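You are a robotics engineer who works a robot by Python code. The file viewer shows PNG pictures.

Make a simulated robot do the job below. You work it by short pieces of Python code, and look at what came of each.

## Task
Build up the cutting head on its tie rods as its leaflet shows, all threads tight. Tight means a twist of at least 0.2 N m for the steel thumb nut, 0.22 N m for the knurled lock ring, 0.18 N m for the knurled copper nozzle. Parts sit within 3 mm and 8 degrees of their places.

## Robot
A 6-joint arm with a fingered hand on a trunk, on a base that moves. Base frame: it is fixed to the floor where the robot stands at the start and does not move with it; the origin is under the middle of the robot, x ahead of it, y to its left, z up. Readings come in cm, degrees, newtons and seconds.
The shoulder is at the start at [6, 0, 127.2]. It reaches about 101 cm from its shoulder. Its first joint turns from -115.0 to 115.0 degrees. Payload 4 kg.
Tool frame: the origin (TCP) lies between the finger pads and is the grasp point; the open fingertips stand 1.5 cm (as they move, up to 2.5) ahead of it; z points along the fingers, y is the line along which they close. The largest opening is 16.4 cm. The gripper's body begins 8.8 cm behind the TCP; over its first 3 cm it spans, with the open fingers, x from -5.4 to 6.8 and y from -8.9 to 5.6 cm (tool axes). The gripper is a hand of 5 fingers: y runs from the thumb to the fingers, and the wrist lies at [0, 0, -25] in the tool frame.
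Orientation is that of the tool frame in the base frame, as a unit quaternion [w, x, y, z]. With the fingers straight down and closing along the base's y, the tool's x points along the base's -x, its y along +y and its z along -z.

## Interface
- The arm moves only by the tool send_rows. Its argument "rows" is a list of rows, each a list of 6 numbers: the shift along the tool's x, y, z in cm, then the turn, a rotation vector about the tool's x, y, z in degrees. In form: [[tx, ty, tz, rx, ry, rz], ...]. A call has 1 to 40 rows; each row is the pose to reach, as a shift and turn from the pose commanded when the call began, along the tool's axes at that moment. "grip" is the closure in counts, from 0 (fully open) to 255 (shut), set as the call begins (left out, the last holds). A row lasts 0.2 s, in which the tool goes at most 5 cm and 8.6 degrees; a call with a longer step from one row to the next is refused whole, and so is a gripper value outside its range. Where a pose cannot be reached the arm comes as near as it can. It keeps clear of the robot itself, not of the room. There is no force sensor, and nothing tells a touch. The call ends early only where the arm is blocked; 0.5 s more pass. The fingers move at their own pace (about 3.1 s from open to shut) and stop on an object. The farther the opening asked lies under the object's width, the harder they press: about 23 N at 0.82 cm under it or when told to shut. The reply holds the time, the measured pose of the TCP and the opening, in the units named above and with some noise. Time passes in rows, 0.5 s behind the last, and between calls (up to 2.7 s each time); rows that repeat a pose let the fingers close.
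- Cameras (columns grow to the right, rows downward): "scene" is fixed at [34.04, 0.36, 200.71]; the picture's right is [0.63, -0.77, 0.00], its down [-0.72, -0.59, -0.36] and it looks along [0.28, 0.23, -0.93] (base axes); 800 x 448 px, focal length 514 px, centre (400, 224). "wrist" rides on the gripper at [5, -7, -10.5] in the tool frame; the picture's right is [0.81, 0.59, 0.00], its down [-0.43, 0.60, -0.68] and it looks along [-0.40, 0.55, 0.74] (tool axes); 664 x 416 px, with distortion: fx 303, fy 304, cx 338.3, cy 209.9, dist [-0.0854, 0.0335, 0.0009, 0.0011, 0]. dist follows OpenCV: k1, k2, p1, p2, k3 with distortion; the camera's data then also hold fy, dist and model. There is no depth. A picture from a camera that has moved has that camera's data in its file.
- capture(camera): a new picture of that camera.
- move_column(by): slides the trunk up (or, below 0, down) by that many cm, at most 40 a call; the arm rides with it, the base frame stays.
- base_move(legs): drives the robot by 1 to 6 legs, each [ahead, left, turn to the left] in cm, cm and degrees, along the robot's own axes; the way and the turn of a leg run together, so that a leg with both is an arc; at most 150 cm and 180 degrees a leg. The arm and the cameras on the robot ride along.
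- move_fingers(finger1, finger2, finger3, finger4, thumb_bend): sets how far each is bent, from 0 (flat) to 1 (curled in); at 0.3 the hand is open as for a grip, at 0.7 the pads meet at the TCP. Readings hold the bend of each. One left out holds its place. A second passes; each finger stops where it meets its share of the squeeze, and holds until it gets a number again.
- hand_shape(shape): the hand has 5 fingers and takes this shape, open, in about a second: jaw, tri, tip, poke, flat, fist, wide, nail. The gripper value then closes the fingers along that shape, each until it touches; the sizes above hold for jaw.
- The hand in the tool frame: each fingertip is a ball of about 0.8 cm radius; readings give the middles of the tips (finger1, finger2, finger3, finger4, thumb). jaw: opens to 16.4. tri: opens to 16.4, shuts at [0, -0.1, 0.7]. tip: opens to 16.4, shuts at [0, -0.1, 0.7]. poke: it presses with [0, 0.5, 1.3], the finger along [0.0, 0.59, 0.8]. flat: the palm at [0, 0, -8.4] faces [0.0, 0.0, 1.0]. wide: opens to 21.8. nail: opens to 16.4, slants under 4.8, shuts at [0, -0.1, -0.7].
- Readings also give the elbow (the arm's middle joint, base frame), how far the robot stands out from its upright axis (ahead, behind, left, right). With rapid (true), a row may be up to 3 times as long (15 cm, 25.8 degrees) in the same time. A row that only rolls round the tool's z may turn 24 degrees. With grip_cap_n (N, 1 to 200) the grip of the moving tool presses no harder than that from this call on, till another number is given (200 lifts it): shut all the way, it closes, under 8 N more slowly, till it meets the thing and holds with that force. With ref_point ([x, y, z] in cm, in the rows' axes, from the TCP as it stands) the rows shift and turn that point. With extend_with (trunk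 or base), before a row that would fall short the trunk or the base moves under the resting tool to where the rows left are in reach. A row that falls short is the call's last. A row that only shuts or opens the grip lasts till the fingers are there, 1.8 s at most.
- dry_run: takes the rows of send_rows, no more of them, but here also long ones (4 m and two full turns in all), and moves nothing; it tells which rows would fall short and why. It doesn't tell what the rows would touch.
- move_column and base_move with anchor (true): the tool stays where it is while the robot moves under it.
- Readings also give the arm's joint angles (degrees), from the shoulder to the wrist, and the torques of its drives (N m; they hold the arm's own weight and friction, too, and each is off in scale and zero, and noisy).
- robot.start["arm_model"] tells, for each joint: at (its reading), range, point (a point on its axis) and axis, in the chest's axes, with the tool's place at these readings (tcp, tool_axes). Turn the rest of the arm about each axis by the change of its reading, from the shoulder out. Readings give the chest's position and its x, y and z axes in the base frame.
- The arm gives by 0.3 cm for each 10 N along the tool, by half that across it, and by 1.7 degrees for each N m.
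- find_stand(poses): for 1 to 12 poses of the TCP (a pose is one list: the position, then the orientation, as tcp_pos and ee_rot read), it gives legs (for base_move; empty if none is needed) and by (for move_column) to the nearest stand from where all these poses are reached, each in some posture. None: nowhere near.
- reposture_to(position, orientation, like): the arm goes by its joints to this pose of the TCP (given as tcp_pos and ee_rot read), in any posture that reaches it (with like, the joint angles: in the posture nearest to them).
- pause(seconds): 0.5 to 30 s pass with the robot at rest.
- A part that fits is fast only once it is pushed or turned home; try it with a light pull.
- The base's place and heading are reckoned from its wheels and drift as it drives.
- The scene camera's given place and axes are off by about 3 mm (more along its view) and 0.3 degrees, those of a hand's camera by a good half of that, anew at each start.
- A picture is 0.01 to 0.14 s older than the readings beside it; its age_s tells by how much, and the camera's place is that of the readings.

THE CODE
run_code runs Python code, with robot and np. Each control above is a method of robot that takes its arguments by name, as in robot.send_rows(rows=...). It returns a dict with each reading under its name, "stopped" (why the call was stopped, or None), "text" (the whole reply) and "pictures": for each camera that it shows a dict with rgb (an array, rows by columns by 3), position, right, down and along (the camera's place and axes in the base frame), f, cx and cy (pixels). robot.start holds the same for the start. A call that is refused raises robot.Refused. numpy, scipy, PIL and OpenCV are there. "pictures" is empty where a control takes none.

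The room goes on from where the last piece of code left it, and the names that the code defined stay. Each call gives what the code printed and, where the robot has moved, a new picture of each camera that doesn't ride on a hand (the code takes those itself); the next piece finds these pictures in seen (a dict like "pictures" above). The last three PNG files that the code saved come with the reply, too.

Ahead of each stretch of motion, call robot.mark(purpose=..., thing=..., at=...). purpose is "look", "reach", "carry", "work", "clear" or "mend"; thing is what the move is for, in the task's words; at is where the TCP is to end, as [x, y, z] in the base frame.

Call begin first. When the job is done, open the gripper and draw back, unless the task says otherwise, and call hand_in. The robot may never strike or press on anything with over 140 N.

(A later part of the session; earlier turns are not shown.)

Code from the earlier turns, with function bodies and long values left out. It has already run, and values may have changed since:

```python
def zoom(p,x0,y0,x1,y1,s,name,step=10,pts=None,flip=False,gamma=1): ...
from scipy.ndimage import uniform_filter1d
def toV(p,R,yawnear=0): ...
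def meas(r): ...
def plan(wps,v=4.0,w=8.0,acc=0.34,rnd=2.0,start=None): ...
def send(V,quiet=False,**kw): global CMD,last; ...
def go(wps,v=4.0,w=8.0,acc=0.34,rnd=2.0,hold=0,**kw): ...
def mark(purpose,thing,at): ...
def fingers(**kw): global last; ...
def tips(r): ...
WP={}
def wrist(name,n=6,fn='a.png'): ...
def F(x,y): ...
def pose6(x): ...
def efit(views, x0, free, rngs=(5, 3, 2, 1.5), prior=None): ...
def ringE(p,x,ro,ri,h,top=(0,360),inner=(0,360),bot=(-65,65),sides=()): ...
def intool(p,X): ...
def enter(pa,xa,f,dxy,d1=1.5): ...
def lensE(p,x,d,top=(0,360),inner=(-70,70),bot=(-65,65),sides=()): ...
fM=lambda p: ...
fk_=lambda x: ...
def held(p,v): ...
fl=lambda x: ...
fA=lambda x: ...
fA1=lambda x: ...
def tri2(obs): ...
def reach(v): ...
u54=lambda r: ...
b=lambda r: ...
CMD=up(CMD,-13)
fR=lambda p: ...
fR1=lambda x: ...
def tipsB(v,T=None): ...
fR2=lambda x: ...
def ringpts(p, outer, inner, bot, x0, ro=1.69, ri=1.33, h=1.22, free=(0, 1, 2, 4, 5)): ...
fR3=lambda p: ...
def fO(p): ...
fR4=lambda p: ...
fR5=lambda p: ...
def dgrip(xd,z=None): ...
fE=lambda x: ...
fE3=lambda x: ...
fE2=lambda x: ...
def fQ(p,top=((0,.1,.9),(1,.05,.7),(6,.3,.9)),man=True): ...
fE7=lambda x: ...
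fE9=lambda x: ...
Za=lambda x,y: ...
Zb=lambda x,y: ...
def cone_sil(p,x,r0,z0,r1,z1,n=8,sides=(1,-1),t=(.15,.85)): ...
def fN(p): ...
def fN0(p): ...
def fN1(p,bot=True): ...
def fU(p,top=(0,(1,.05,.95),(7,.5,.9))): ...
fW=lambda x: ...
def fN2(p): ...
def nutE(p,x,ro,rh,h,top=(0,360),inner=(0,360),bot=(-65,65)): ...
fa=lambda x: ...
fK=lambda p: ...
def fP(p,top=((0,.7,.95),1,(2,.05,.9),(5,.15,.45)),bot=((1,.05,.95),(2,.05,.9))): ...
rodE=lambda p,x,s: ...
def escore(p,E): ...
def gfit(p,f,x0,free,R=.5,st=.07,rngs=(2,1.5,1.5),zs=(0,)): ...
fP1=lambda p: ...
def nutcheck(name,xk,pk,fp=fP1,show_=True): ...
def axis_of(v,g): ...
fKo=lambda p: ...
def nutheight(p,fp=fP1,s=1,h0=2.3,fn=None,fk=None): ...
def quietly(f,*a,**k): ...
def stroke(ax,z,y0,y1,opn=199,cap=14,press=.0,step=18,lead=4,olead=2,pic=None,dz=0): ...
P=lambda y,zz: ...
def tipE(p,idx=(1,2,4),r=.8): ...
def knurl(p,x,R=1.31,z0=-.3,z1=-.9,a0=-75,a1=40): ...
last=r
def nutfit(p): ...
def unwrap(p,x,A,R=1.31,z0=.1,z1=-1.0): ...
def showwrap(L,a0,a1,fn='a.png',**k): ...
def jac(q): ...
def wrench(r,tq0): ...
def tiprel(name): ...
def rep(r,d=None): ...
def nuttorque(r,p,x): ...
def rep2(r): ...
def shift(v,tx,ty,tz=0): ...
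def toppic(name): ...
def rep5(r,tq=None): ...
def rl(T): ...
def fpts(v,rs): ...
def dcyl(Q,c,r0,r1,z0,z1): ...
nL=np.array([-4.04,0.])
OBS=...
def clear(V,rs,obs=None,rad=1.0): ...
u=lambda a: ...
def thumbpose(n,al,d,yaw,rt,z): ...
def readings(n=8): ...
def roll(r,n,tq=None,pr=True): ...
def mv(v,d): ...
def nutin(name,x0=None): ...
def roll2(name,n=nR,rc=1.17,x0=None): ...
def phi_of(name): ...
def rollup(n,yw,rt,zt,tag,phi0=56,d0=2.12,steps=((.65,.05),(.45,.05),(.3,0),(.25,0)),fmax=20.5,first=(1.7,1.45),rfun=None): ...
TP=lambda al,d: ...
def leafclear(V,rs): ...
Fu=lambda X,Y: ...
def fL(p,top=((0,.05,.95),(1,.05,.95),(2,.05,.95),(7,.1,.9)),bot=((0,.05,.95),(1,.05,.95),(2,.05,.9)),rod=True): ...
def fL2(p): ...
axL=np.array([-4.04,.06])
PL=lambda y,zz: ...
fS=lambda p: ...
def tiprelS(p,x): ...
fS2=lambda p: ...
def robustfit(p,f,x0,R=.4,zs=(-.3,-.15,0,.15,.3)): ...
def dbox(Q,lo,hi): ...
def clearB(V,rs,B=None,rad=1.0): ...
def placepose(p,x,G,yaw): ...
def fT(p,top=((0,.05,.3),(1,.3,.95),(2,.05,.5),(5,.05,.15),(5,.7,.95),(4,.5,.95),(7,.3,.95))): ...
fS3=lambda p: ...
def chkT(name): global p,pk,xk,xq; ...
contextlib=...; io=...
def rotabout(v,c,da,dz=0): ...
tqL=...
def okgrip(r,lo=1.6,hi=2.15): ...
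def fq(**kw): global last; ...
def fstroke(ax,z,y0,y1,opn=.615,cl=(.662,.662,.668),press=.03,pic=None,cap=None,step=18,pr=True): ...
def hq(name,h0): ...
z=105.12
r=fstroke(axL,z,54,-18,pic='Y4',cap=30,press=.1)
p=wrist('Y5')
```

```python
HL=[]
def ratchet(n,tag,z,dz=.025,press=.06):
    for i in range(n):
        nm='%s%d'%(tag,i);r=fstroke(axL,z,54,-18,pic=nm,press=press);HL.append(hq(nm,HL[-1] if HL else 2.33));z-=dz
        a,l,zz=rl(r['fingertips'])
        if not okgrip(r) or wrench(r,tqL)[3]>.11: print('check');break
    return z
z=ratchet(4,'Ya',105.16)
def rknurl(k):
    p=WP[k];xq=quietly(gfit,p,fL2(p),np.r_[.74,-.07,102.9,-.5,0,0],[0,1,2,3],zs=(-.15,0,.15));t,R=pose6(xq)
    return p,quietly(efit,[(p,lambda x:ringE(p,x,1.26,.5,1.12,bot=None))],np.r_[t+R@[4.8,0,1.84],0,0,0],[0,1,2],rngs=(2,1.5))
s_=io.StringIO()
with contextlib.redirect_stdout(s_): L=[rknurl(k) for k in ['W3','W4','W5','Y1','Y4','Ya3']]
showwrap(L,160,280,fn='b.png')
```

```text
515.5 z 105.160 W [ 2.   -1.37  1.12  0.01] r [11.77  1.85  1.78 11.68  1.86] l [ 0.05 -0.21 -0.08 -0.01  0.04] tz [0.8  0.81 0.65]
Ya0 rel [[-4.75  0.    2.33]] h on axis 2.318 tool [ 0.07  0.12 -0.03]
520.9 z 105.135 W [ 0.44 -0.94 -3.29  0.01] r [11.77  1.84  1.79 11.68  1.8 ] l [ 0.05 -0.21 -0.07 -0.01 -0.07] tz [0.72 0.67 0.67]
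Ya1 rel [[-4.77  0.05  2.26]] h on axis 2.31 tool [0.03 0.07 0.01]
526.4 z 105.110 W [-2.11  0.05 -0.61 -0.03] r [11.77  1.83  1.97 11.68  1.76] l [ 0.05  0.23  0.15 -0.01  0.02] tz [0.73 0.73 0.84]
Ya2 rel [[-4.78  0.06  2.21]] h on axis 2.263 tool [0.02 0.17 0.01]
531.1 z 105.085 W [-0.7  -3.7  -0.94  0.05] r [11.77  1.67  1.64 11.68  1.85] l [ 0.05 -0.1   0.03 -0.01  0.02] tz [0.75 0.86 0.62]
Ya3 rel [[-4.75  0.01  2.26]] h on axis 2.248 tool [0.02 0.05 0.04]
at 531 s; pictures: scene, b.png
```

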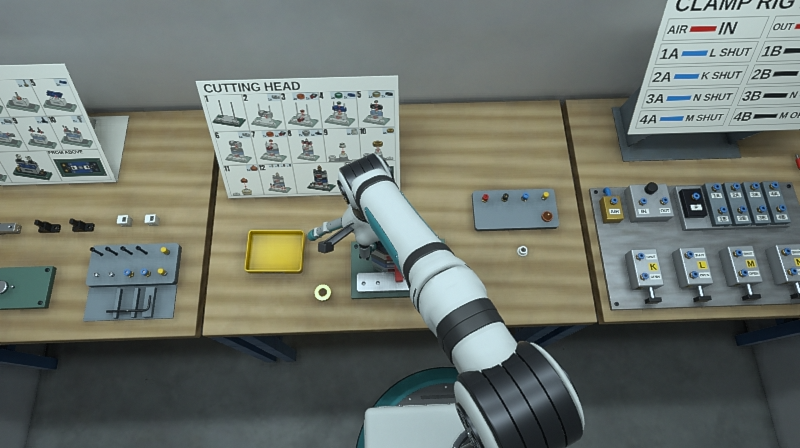

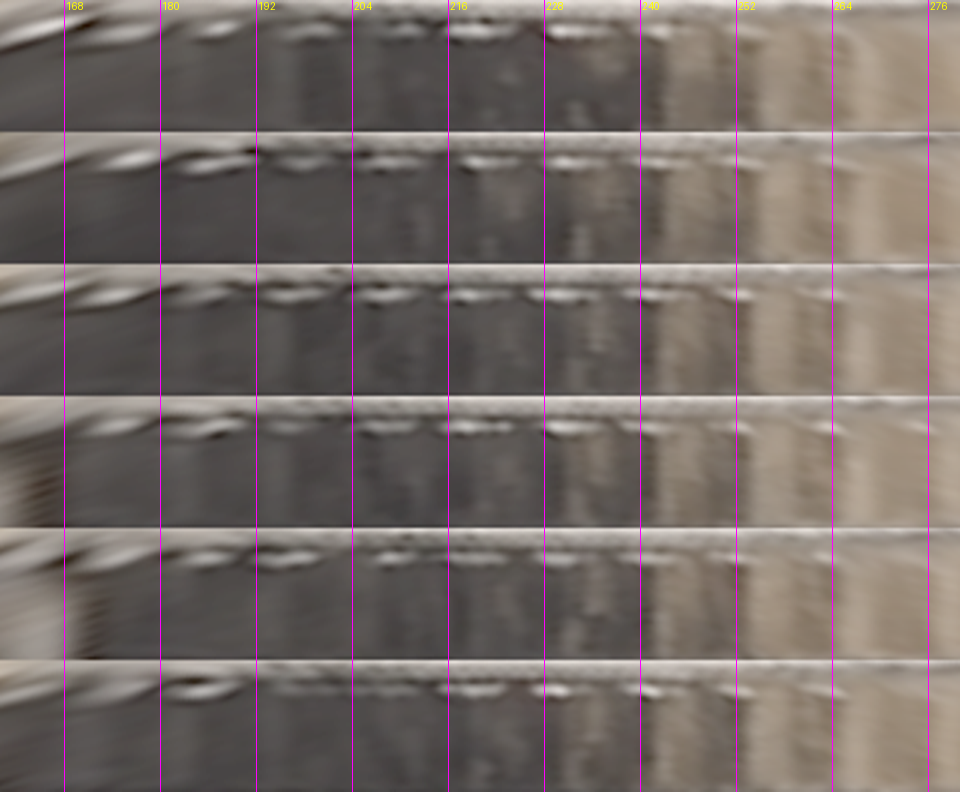

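```python
z=ratchet(13,'Yb',z,press=.03)
```

```text
535.9 z 105.060 W [ 1.05 -2.23 -0.36  0.04] r [11.77  1.77  1.87 11.68  1.92] l [ 0.05 -0.06 -0.06 -0.01  0.02] tz [0.81 0.87 0.61]
Yb0 rel [[-4.77  0.02  2.22]] h on axis 2.234 tool [0.03 0.04 0.04]
540.8 z 105.035 W [-2.33  1.51  1.37  0.02] r [11.77  1.89  2.09 11.68  1.65] l [ 0.05  0.1  -0.15 -0.01 -0.02] tz [0.63 0.71 0.8 ]
Yb1 rel [[-4.76  0.04  2.15]] h on axis 2.184 tool [0.02 0.14 0.08]
545.4 z 105.010 W [ 1.33 -4.45 -0.95  0.03] r [11.77  1.82  1.82 11.68  1.94] l [ 0.05 -0.1  -0.05 -0.01  0.02] tz [0.77 0.84 0.69]
Yb2 rel [[-4.75  0.02  2.15]] h on axis 2.164 tool [ 0.08  0.07 -0.04]
550.5 z 104.985 W [ 0.56 -3.26  1.88  0.05] r [11.77  1.81  1.86 11.68  1.72] l [ 0.05 -0.04 -0.04 -0.01  0.03] tz [0.79 0.92 0.64]
Yb3 rel [[-4.79  0.03  2.19]] h on axis 2.212 tool [0.02 0.01 0.09]
555.4 z 104.960 W [-2.53  0.18  0.52 -0.  ] r [11.77  1.88  2.   11.68  1.8 ] l [ 0.05  0.1   0.05 -0.01  0.02] tz [0.75 0.72 0.84]
Yb4 rel [[-4.77  0.05  2.07]] h on axis 2.116 tool [0.   0.12 0.1 ]
560.1 z 104.935 W [ 1.66  2.68  3.13 -0.  ] r [11.77  1.97  2.02 11.68  1.67] l [ 0.05  0.08 -0.05 -0.01  0.02] tz [0.77 0.77 0.96]
Yb5 rel [[-4.76  0.03  2.09]] h on axis 2.108 tool [-0.01  0.05  0.02]
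564.8 z 104.910 W [-0.39  0.06  0.7  -0.01] r [11.77  1.9   1.92 11.68  1.77] l [ 0.05  0.18  0.1  -0.01 -0.02] tz [0.73 0.8  0.89]
Yb6 rel [[-4.76  0.03  2.05]] h on axis 2.077 tool [0.05 0.11 0.05]
570.0 z 104.885 W [ 0.21 -0.15 -0.86  0.03] r [11.77  1.84  1.9  11.68  1.72] l [ 0.05 -0.16 -0.09 -0.01 -0.01] tz [0.69 0.68 0.45]
Yb7 rel [[-4.77  0.03  2.03]] h on axis 2.052 tool [0.07 0.06 0.07]
575.0 z 104.860 W [ 0.16 -0.49 -0.11 -0.03] r [11.77  1.79  1.92 11.68  1.83] l [ 0.05  0.33 -0.05 -0.01  0.08] tz [0.73 0.71 0.72]
Yb8 rel [[-4.77  0.04  2.01]] h on axis 2.037 tool [-0.03  0.1   0.09]
580.0 z 104.835 W [ 0.28 -1.04  1.58  0.02] r [11.77  1.9   1.94 11.68  1.73] l [ 0.05 -0.05 -0.01 -0.01  0.04] tz [0.73 0.68 0.84]
Yb9 rel [[-4.79  0.04  1.99]] h on axis 2.04 tool [-0.02  0.14  0.09]
585.1 z 104.810 W [ 0.8  -2.18 -0.56  0.04] r [11.77  1.76  1.75 11.68  1.79] l [ 0.05 -0.03 -0.02 -0.01 -0.02] tz [0.73 0.85 0.46]
Yb10 rel [[-4.78  0.05  1.96]] h on axis 2.006 tool [0.02 0.19 0.19]
589.8 z 104.785 W [-2.02 -0.58  1.85  0.07] r [11.77  1.84  1.92 11.68  1.61] l [ 0.05  0.47 -0.07 -0.01  0.04] tz [0.71 0.8  0.81]
Yb11 rel [[-4.77  0.03  1.94]] h on axis 1.964 tool [0.   0.07 0.07]
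594.8 z 104.760 W [-0.76  0.99  1.77  0.02] r [11.77  2.    2.04 11.68  1.77] l [ 0.05 -0.09 -0.11 -0.01 -0.03] tz [0.76 0.79 0.81]
Yb12 rel [[-4.78  0.04  1.92]] h on axis 1.956 tool [0.01 0.1  0.05]
at 595 s; pictures: scene
```

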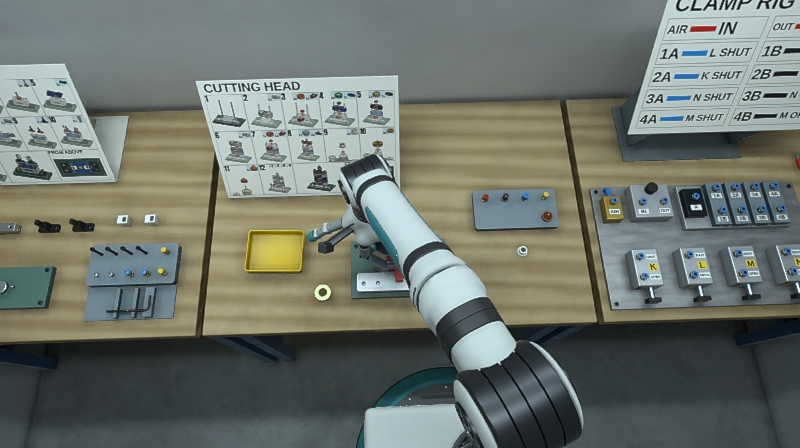

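```python
def kphase(p,x,a0,a1,per=11.25,R=1.31,z0=-.25,z1=-.9):
    A=np.arange(a0,a1,.25);im=unwrap(p,x,A,R=R,z0=z0,z1=z1).astype(float).mean(-1);s=np.log(im.mean(0)+5)
    s=s-uniform_filter1d(s,int(per*4),mode='nearest');w=np.hanning(len(s));c=(s*w*np.exp(2j*np.pi*A/per)).sum()/w.sum()
    return round(np.angle(c)/2/np.pi*per%per,1),round(abs(c),3)
print([kphase(WP['Yb%d'%i],WP['Yb%d'%i]['xk'],235,310) for i in range(13)])
z=ratchet(4,'Yc',z+.02,press=.03)
ks=[k for k in ['Yb11','Yb12','Yc0','Yc1','Yc2','Yc3'] if k in WP];print([kphase(WP[k],WP[k]['xk'],235,310) for k in ks])
showwrap([(WP[k],WP[k]['xk']) for k in ks],220,340,fn='b.png')
```

```text
[(np.float64(0.8), np.float64(0.06)), (np.float64(1.3), np.float64(0.062)), (np.float64(3.5), np.float64(0.063)), (np.float64(10.6), np.float64(0.068)), (np.float64(8.1), np.float64(0.067)), (np.float64(6.3), np.float64(0.071)), (np.float64(2.1), np.float64(0.07)), (np.float64(9.8), np.float64(0.073)), (np.float64(1.6), np.float64(0.077)), (np.float64(7.5), np.float64(0.06)), (np.float64(4.6), np.float64(0.065)), (np.float64(1.7), np.float64(0.083)), (np.float64(1.4), np.float64(0.073))]
599.5 z 104.755 W [ 1.19 -0.34  0.21  0.02] r [11.77  1.91  1.76 11.68  1.77] l [ 0.05  0.05 -0.04 -0.01  0.02] tz [0.77 0.69 0.67]
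Yc0 rel [[-4.77  0.03  1.91]] h on axis 1.928 tool [0.12 0.06 0.07]
604.3 z 104.730 W [-0.38 -1.1   0.08  0.01] r [11.77  1.9   1.99 11.68  1.87] l [ 0.05  0.5   0.   -0.01  0.03] tz [0.58 0.76 0.86]
Yc1 rel [[-4.79  0.04  1.88]] h on axis 1.928 tool [0.06 0.15 0.1 ]
609.1 z 104.705 W [ 1.33 -1.61 -0.2   0.12] r [11.77  1.79  1.79 11.68  1.84] l [ 0.05  0.2  -0.3  -0.01  0.01] tz [0.51 0.84 0.76]
Yc2 rel [[-4.79  0.06  1.84]] h on axis 1.903 tool [-0.03  0.12  0.07]
check
[(np.float64(1.7), np.float64(0.083)), (np.float64(1.4), np.float64(0.073)), (np.float64(10.8), np.float64(0.062)), (np.float64(6.8), np.float64(0.073)), (np.float64(3.6), np.float64(0.074))]
at 609 s; pictures: scene, b.png
```

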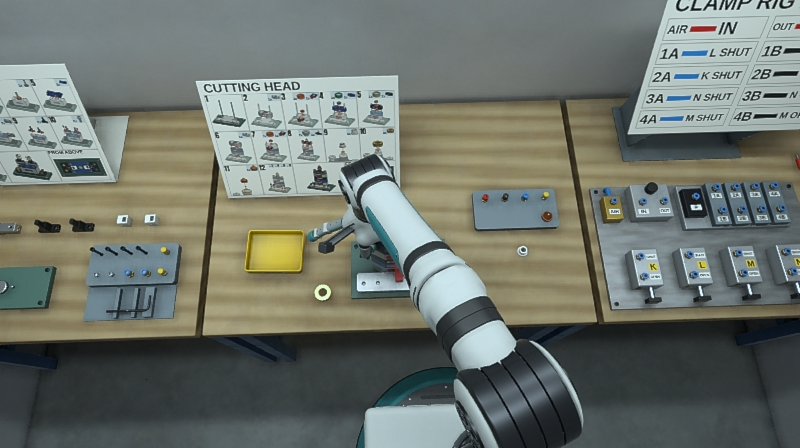

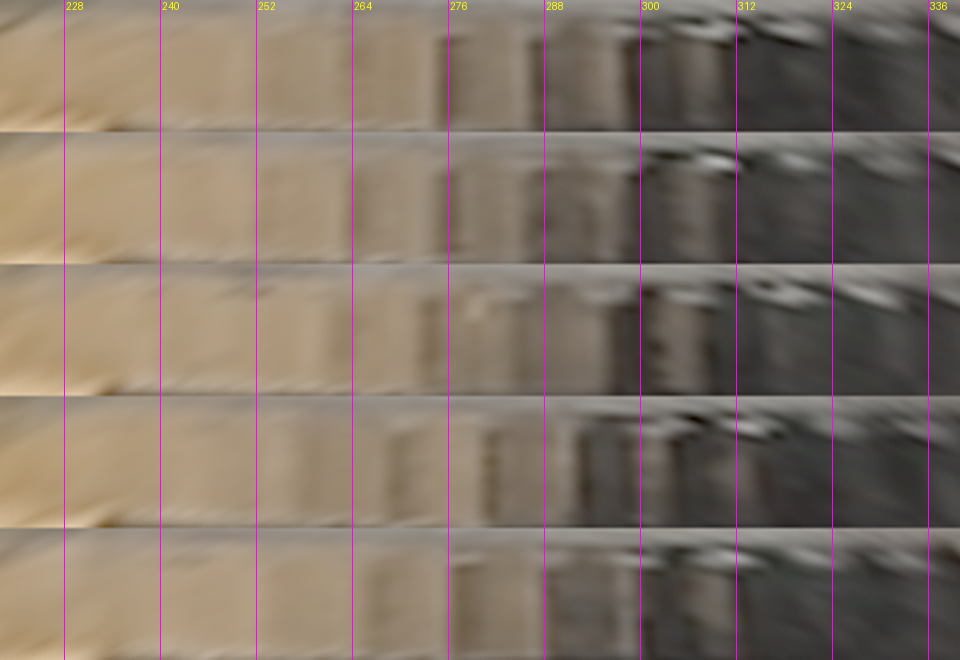

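```python
z=104.69
for i in range(2):
    nm='Yd%d'%i;r=fstroke(axL,z,54,-18,pic=nm,press=.0);HL.append(hq(nm,HL[-1]));print(kphase(WP[nm],WP[nm]['xk'],235,310))
    if not okgrip(r,1.5): break
p=wrist('Yd9')
```

```text
614.1 z 104.690 W [-6.95  4.71 -0.29  0.12] r [11.77  1.52  1.77 11.68  1.63] l [ 0.05 -0.84 -0.93 -0.01  0.01] tz [0.66 0.83 0.47]
Yd0 rel [[-4.8   0.04  1.85]] h on axis 1.894 tool [0.05 0.09 0.06]
(np.float64(3.4), np.float64(0.069))
619.3 z 104.690 W [-1.23 -3.13 -1.1   0.02] r [11.77  1.7   1.78 11.68  1.86] l [ 0.05 -0.23  0.34 -0.01 -0.01] tz [0.79 0.81 0.6 ]
Yd1 rel [[-4.79  0.03  1.85]] h on axis 1.885 tool [0.   0.14 0.03]
(np.float64(3.6), np.float64(0.092))
at 619 s; pictures: scene, a.png
```

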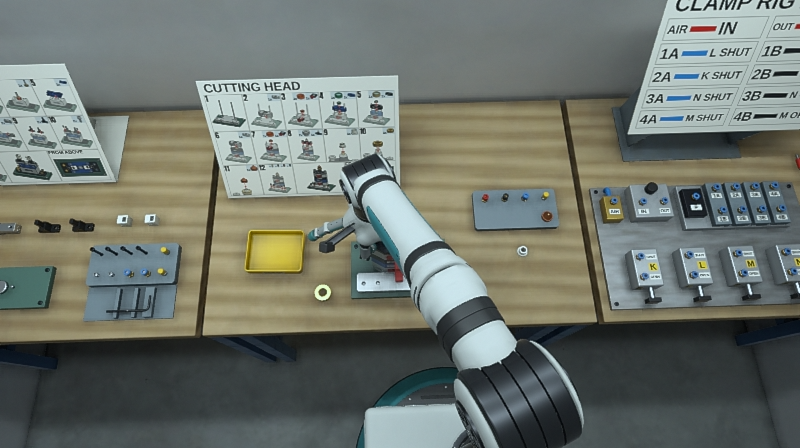

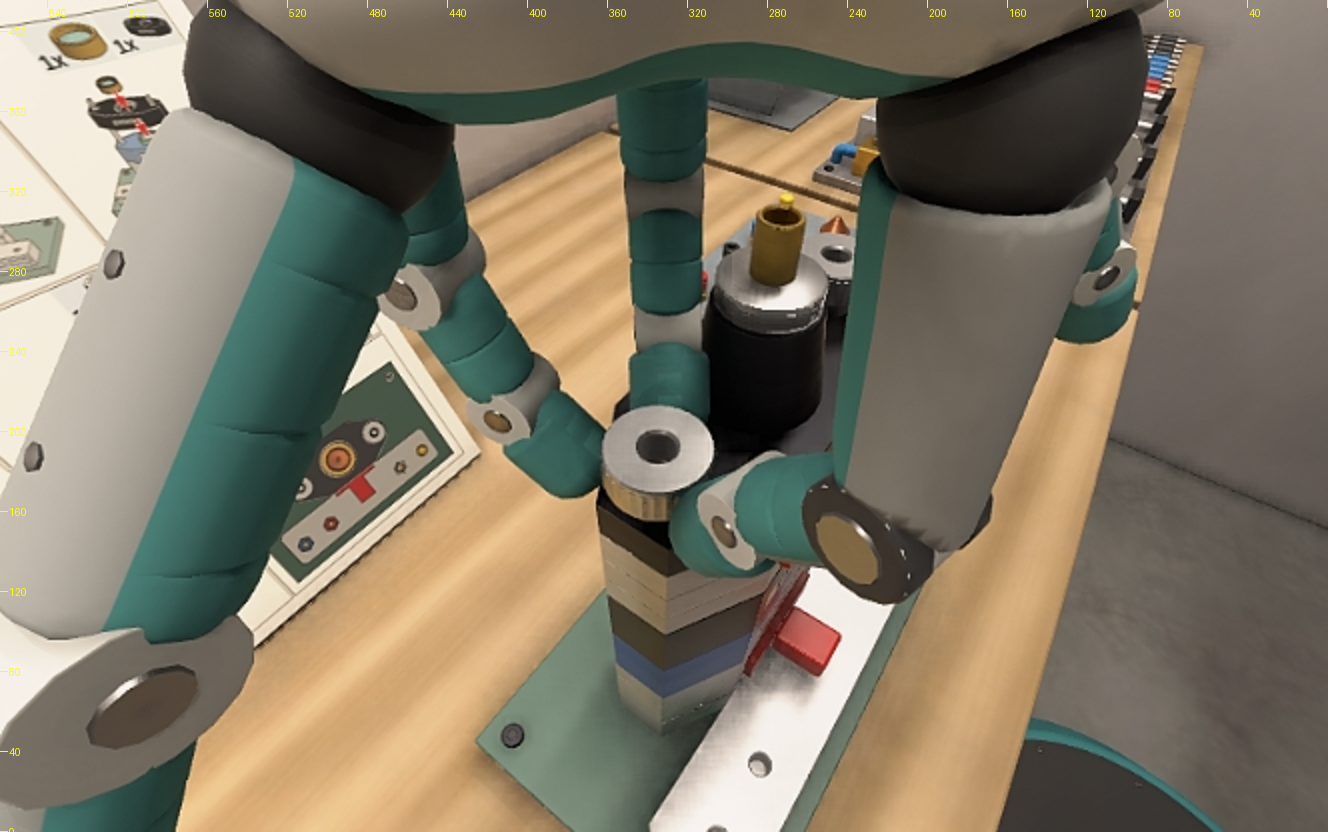

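```python
nLc=np.array([-4.05,.08]);yw=-45;zt=104.72;elat=u(180+yw);erad=u(90+yw)
TP=lambda al,d:thumbpose(nLc,al,d,yw,5.7,zt)
S_=TP(270+yw+88,2.7);print(S_)
wps=[np.r_[-3.4,1.2,105.3,-19,0,0],np.r_[-1,2.2,105.3,-30,0,0],S_]
V=plan(wps,1.2,5,.34,1.0);print(len(V))
OB={'cone':OBS['cone'],'tube':OBS['tube'],'nutL':(nL,1.32,1.32,103.5,104.7),'nutR':OBS['nutR']}
mins={}
for i,v in enumerate(V):
    for sp in (2.5,3.5):
        t=1+(i+1)*.2;q=min(11.8,1.8+sp*t);c=clear(v,[11.8,q,q,11.8,min(5.7,1.8+sp*t)],OB)
        for k in c: mins[k]=np.minimum(mins.get(k,99),c[k])
print(mins)
```

```text
[  1.82190422   2.13585366 104.72       -45.           0.           0.        ]
9
{'cone': array([8.52, 5.05, 0.52, 5.09, 0.69]), 'tube': array([7.65, 6.74, 2.27, 4.86, 2.72]), 'nutL': array([6.36, 2.77, 2.82, 8.94, 0.22]), 'nutR': array([12.35,  8.39,  2.36,  4.13,  5.69])}
at 619 s; pictures: none, as the robot has not moved
```

```python
r=fingers(finger2=0.,finger3=0.,thumb_bend=.46)
r=send(V,grip_cap_n=200);tips(r);tqS=np.array(r['joint torques'])
xL0=np.r_[-4.04,-.05,104.75,0,0,0]
p=wrist('Z0');x=nutin('Z0',xL0);print(kphase(p,x,120,200))
showwrap([(p,x)],90,230,fn='b.png')
```

```text
bend [0.0, 0.43, 0.44, 0.02, 0.46] r [11.77  6.25  5.97 11.68  5.68] z [-1.13  1.4   1.42 -1.07  0.54] lat [-0.05  0.07  0.    0.01 -0.03] w 9.95
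t 622.9 meas [  1.8    2.07 104.87 -45.05   0.35  -0.1 ] d [-0.02 -0.07  0.15 -0.05  0.35 -0.1 ] w 9.78 q [-16.7, 9.8, 0.0, 112.4, -0.2, 57.4, 61.6] tq [1.58, -15.78, 0.86, -6.37, -0.02, -0.05, -0.06] chest z 114.2 
bend [0.0, 0.0, 0.07, 0.02, 0.41] r [11.77 11.75 11.59 11.68  4.79] z [-1.13 -1.01 -0.99 -1.07  0.09] lat [-0.05 -0.01 -0.04  0.01 -0.05] w 9.78
fit [ -4.    -0.09 104.81   0.     0.     0.  ] med 0.22 in 0.97 sd [0.01 0.   0.02]
Z0 nut in tool [ 2.68 -5.44  0.12] tip-nut [-2.63  0.65 -0.03] d 2.71 phi 104
(np.float64(10.7), np.float64(0.008))
at 623 s; pictures: scene, a.png, b.png
```

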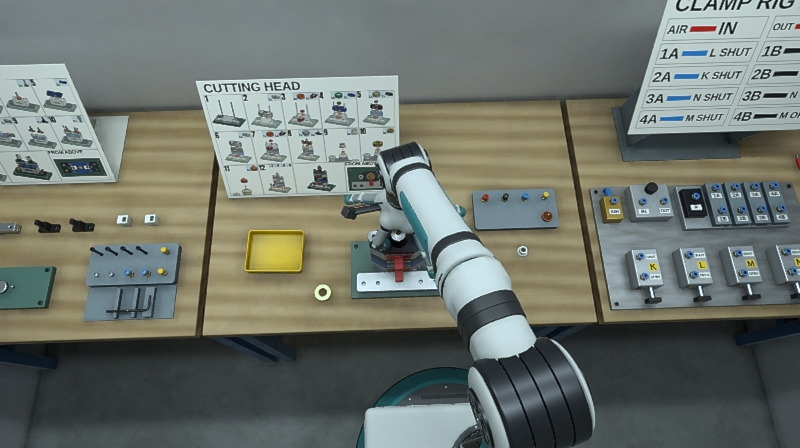

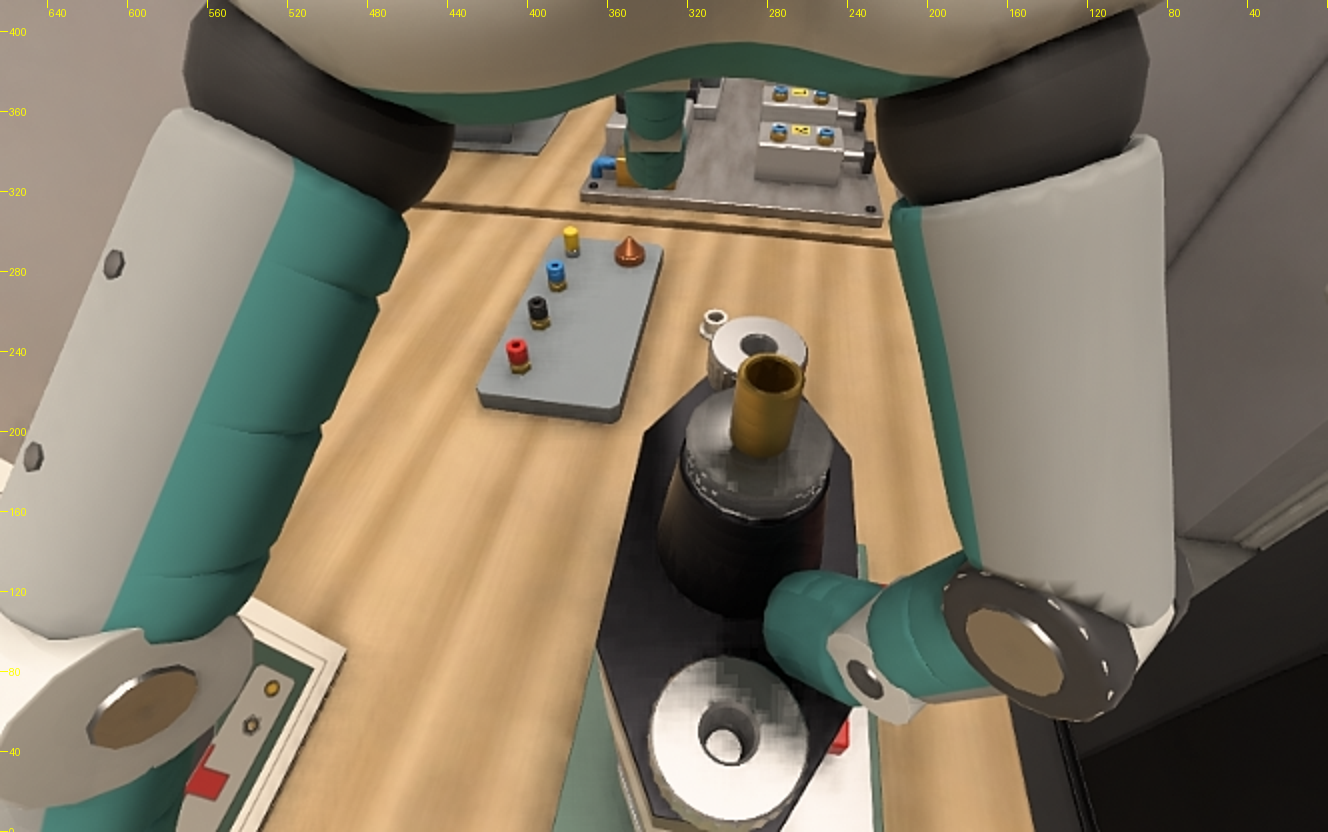

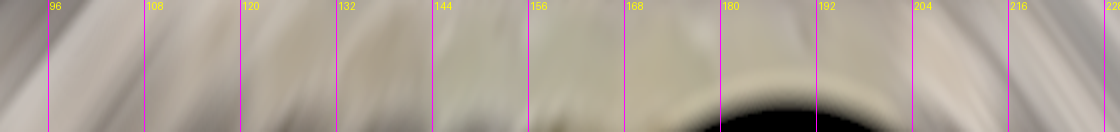

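```python
r=fingers(thumb_bend=.465);tqS=np.array(r['joint torques'])
p=wrist('Z0');x=nutin('Z0',xL0)
```

```text
bend [0.0, 0.0, 0.07, 0.02, 0.4] r [11.77 11.75 11.59 11.68  4.79] z [-1.13 -1.01 -0.99 -1.07  0.09] lat [-0.05 -0.01 -0.04  0.01 -0.05] w 9.77
fit [ -4.    -0.09 104.8    0.     0.     0.  ] med 0.2 in 0.98 sd [0.01 0.   0.02]
Z0 nut in tool [ 2.71 -5.44  0.13] tip-nut [-2.66  0.65 -0.04] d 2.74 phi 104
at 624 s; pictures: scene, a.png
```

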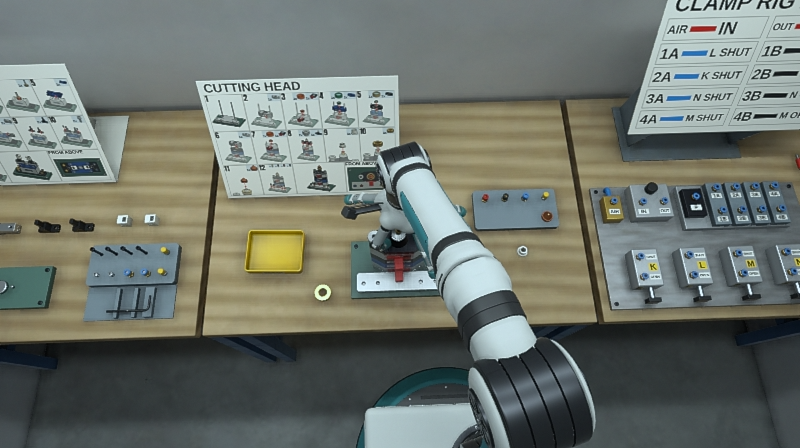

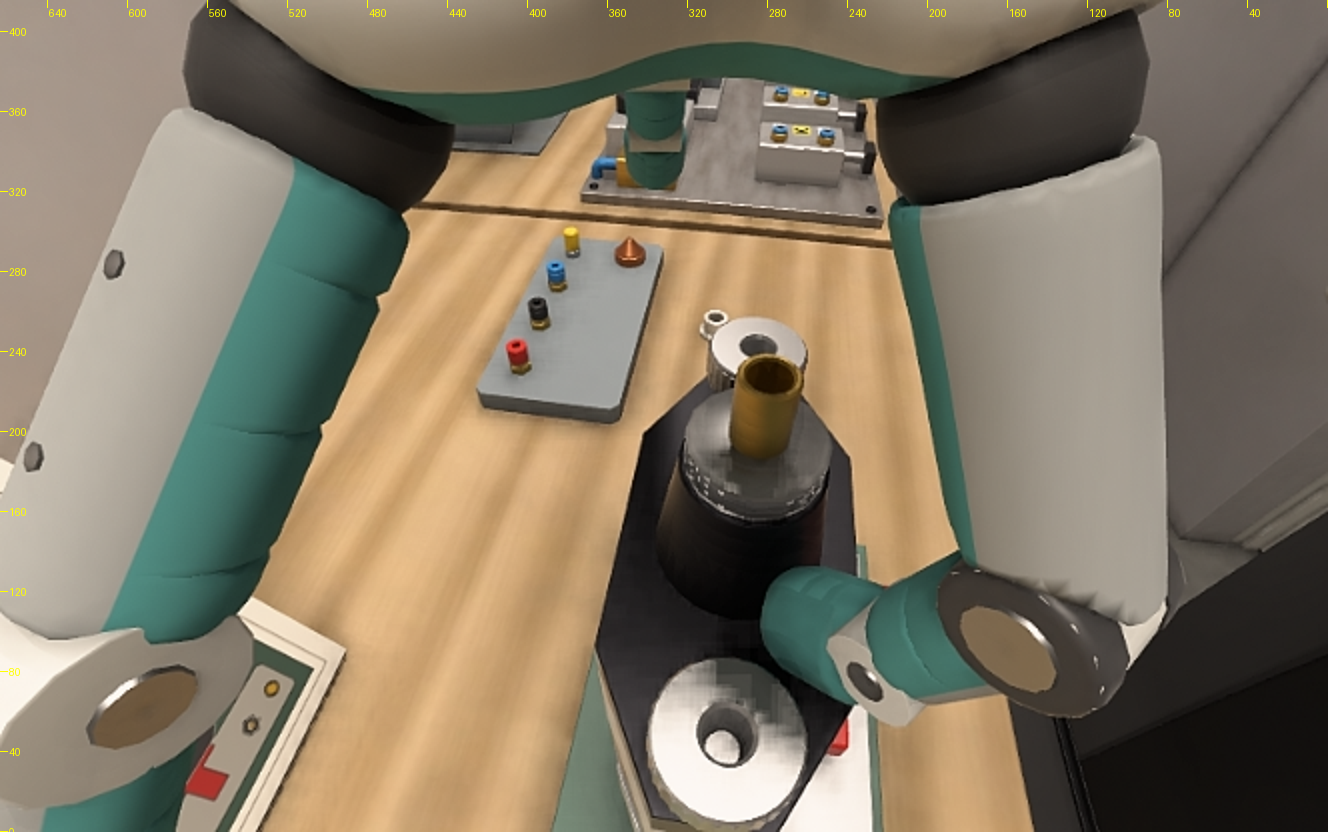

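```python
r=fingers(thumb_bend=.45);tqS=np.array(r['joint torques'])
p=wrist('Z0');x=nutin('Z0',xL0)
```

```text
bend [0.0, 0.0, 0.07, 0.02, 0.39] r [11.77 11.75 11.59 11.68  4.92] z [-1.13 -1.01 -0.99 -1.07  0.22] lat [-0.05 -0.01 -0.04  0.01 -0.03] w 9.82
fit [ -4.    -0.09 104.8    0.     0.     0.  ] med 0.2 in 0.98 sd [0.01 0.   0.02]
Z0 nut in tool [ 2.71 -5.44  0.13] tip-nut [-2.68  0.52  0.09] d 2.73 phi 101
at 625 s; pictures: scene, a.png
```

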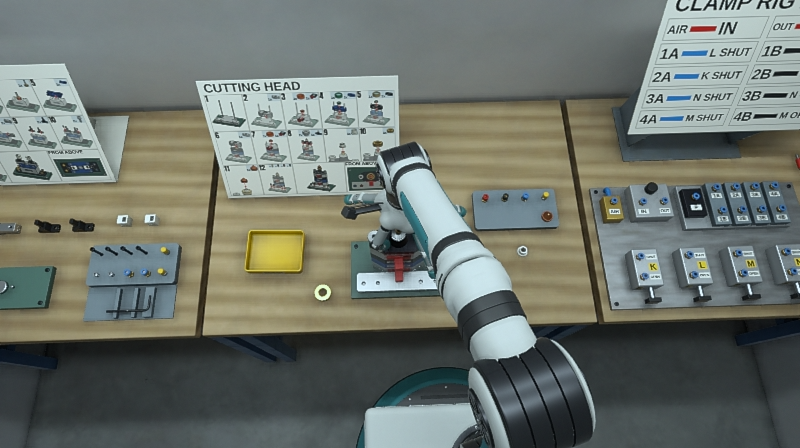

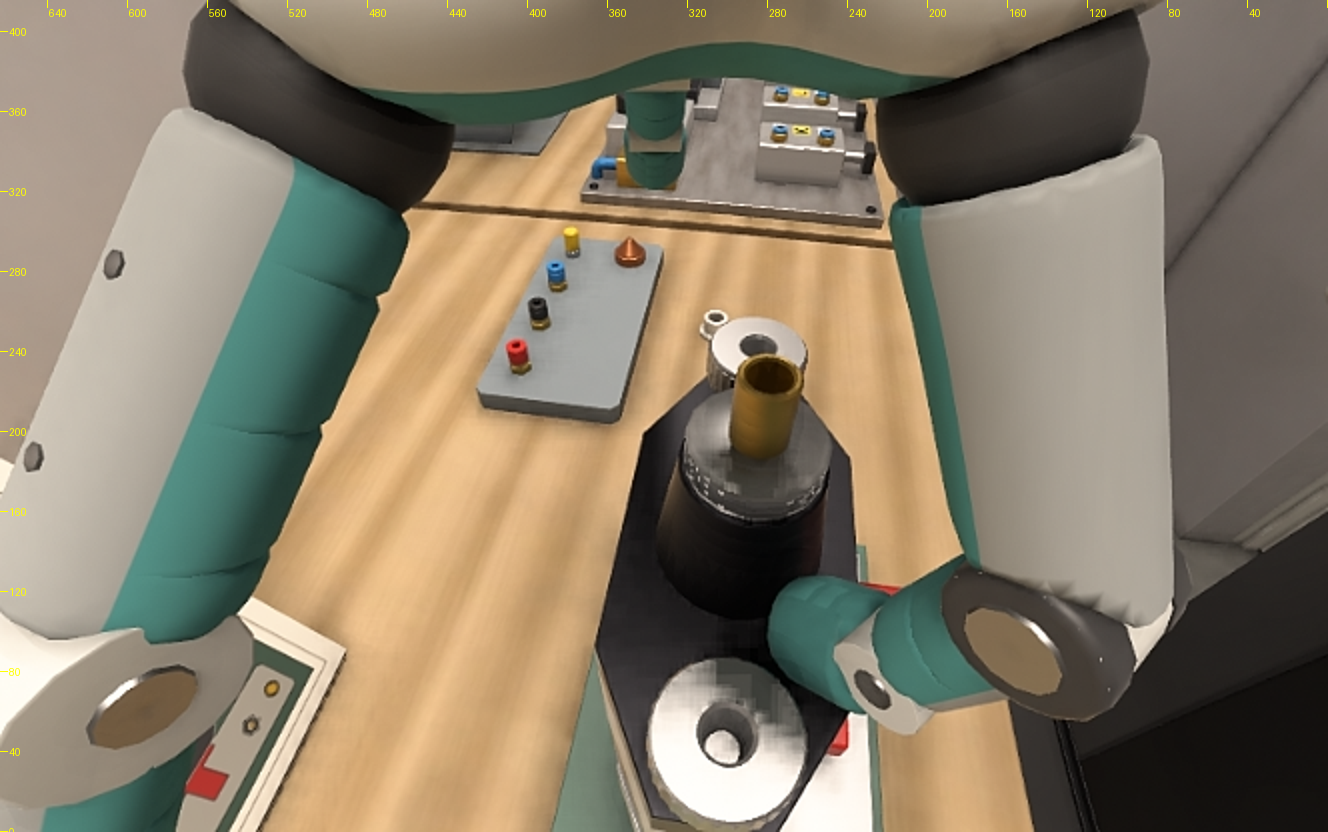

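```python
r=fingers(thumb_bend=.33)
if r['fingertips'][4][2]>.5: r=fingers(thumb_bend=.46)
tqS=np.array(r['joint torques'])
p=wrist('Z0');x=nutin('Z0',xL0)
```

```text
bend [0.0, 0.0, 0.07, 0.02, 0.31] r [11.77 11.75 11.59 11.68  7.82] z [-1.13 -1.01 -0.99 -1.07  0.51] lat [-0.05 -0.01 -0.04  0.01 -0.04] w 10.58
bend [0.0, 0.0, 0.07, 0.02, 0.33] r [11.77 11.75 11.59 11.68  6.4 ] z [-1.13 -1.01 -0.99 -1.07  0.71] lat [-0.05 -0.01 -0.04  0.01  0.06] w 10.16
fit [ -3.99  -0.09 104.77   0.     0.     0.  ] med 0.24 in 0.97 sd [0.01 0.   0.02]
Z0 nut in tool [ 2.7  -5.44  0.16] tip-nut [-2.76 -0.96  0.55] d 2.93 phi 71
at 628 s; pictures: scene, a.png
```

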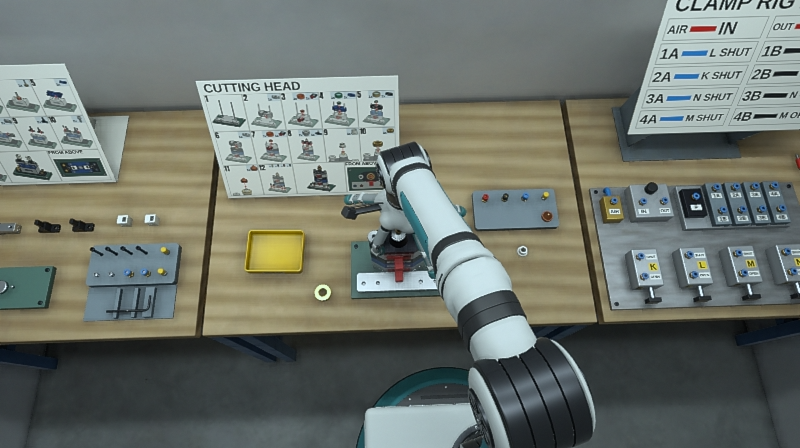

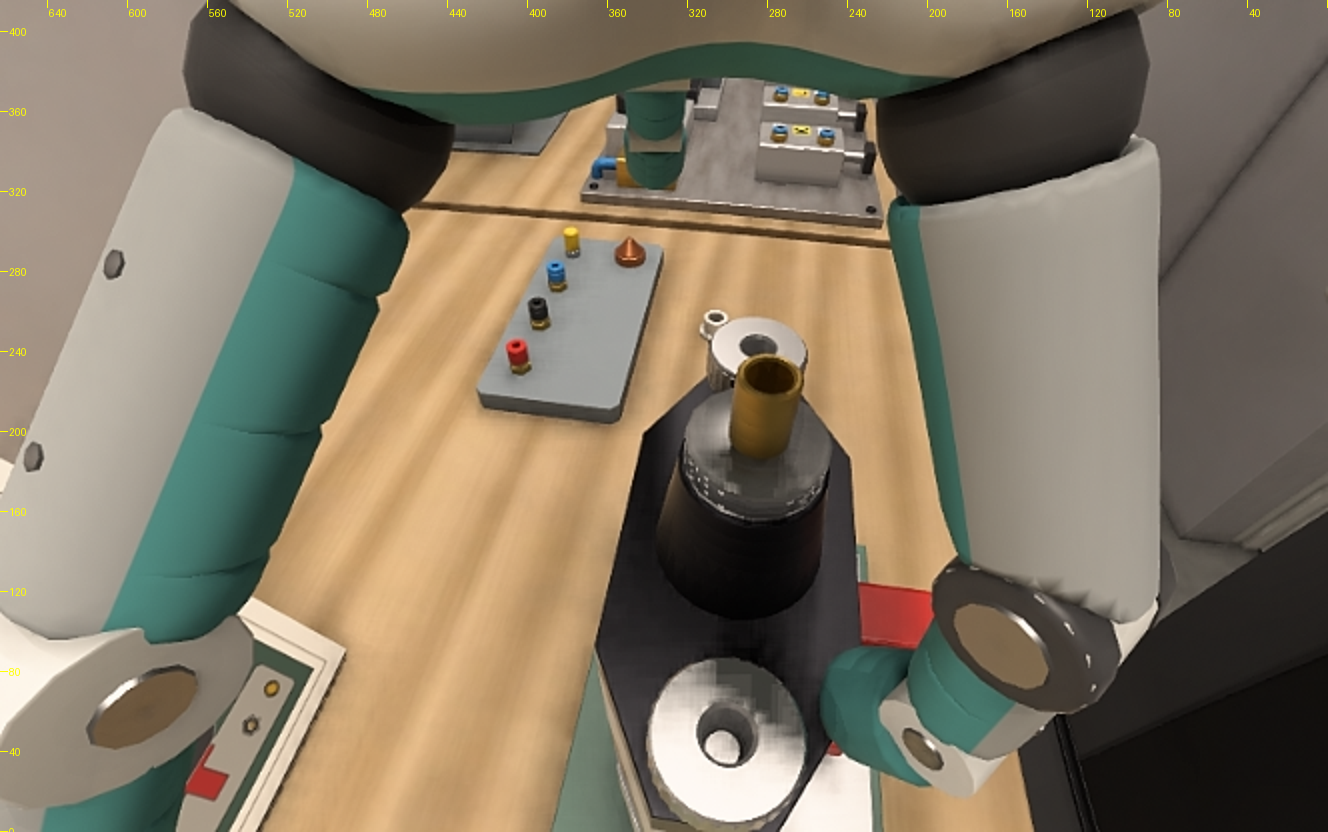

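```python
print(clear(CMD,[11.8,5.6,5.6,11.8,5.6],OB))
r=send([CMD],grip=104,quiet=True);tips(r);tqS=np.array(r['joint torques']);print(r['clock'])
p=wrist('Z0');x=nutin('Z0',xL0)
```

```text
{'cone': [8.52, 5.12, 4.43, 7.17, 0.59], 'tube': [7.65, 6.87, 6.23, 6.43, 2.64], 'nutL': [6.36, 7.89, 9.46, 11.13, 0.32], 'nutR': [12.35, 5.87, 1.18, 6.03, 5.6]}
bend [0.0, 0.47, 0.47, 0.0, 0.46] r [11.93  5.58  5.48 11.86  5.73] z [-1.1   0.77  0.59 -1.15  0.7 ] lat [-0.13  0.02 -0.   -0.08  0.01] w 9.69
630.1
fit [ -4.    -0.08 104.81   0.     0.     0.  ] med 0.23 in 0.98 sd [0.01 0.   0.02]
Z0 nut in tool [ 2.71 -5.44  0.12] tip-nut [-2.72 -0.29  0.58] d 2.74 phi 84
at 630 s; pictures: scene, a.png
```

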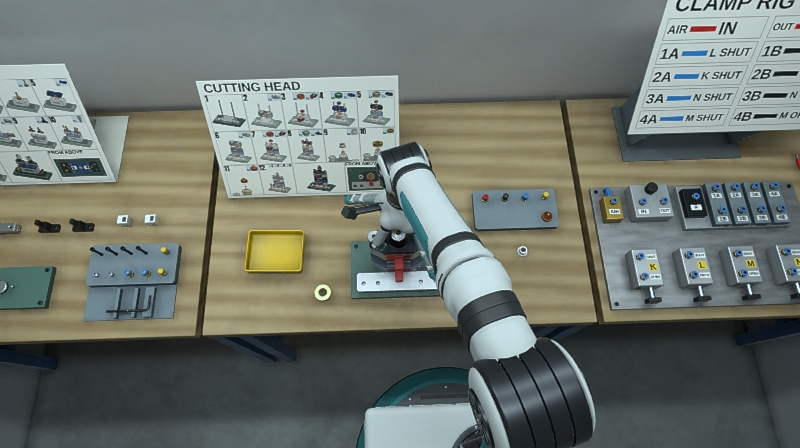

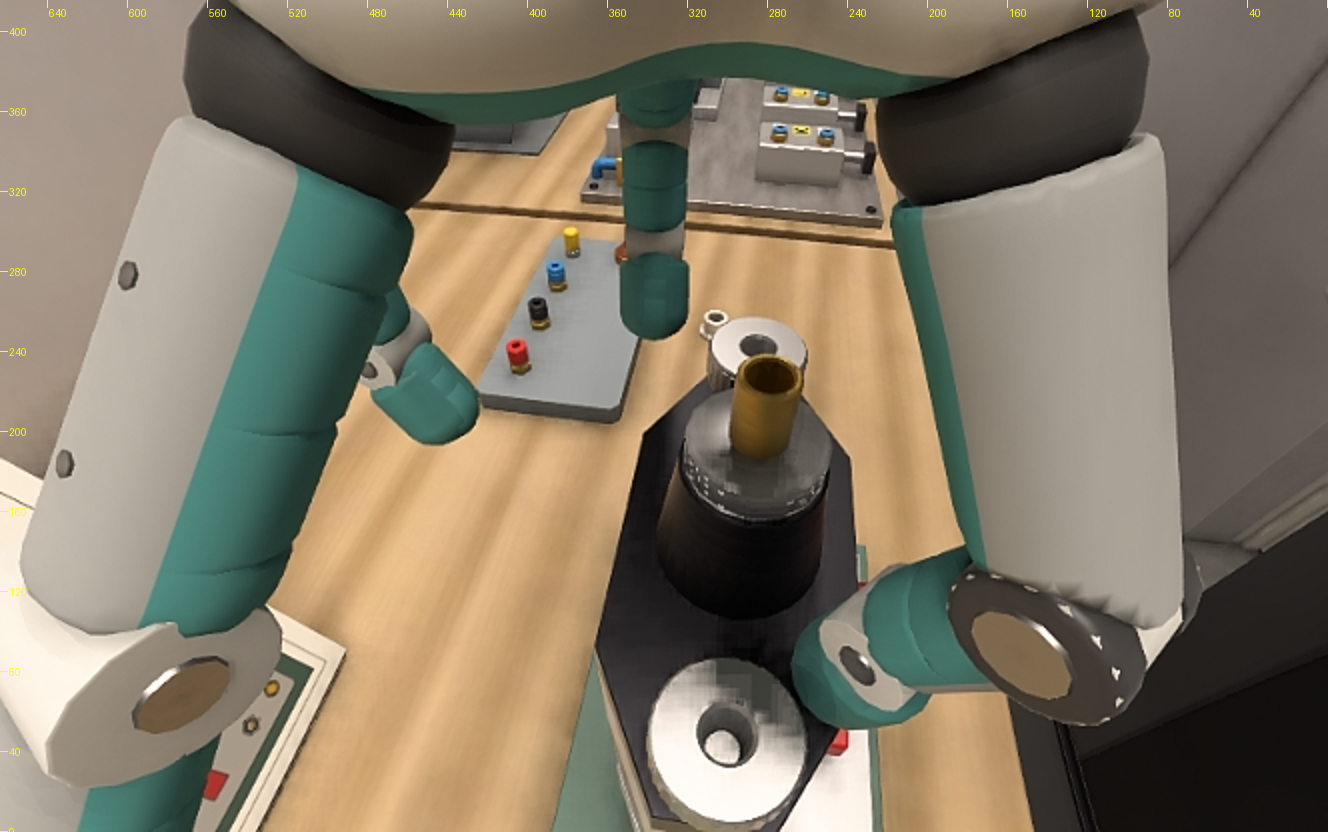

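```python
def roll3(name,x0,tq,rc=1.05,fit=None):
    r=last;p=wrist(name,fn=None);s_=io.StringIO()
    with contextlib.redirect_stdout(s_): x=(fit or nutin)(name,x0)
    t=intool(p,x[:3]);T=np.array(r['fingertips'][4]);d=(T-t);W=wrench(r,tq)
    e=d[:2]/np.hypot(*d[:2]);N=-W[:2]@e;f=e[0]*W[1]-e[1]*W[0];direct=W[3]-(t[0]*W[1]-t[1]*W[0])/100
    print(r['clock'],name,'W',W.round(2),'tip-nut',d.round(2),'d %.2f phi %.0f N %.1f f %.1f ratio %.2f twist %.3f direct %.2f'%(np.hypot(*d[:2]),np.degrees(np.arctan2(-d[0],-d[1])),N,f,f/max(N,.01),f*rc/100,direct),'th',T,'dv',(toV(*meas(r),CMD[3])-CMD).round(2),r['stopped'] or '')
    return N,f
cS=CMD.copy()
r=go([mv(cS,2.0*elat+.1*erad)],v=.9,quiet=True);N,f=roll3('Z1',xL0,tqS)
ph=phi_of('Z1')
if 72<ph<100:
    r=go([mv(CMD,1.15*elat+np.clip((84-ph)*.03,-.3,.3)*erad)],v=.9,quiet=True);N,f=roll3('Z2',xL0,tqS)
zoom(WP['Z2' if 'Z2' in WP else 'Z1'],0,0,664,416,2,'a.png',step=40,flip=True)
```

```text
631.5 Z1 W [19.84  1.08  3.66  1.06] tip-nut [-1.79 -0.44  0.64] d 1.85 phi 76 N 19.5 f 3.7 ratio 0.19 twist 0.039 direct -0.02 th [ 0.   -5.82  0.71] dv [ 0.47 -0.73 -0.1   1.82 -0.45 -0.25] 
632.6 Z2 W [39.53  4.76  6.22  2.19] tip-nut [-1.7  -0.52  0.6 ] d 1.78 phi 73 N 39.2 f 7.0 ratio 0.18 twist 0.073 direct -0.04 th [ 0.06 -5.95  0.69] dv [ 1.07 -1.45  0.04  4.09 -0.77 -0.51]
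at 633 s; pictures: scene, a.png
```

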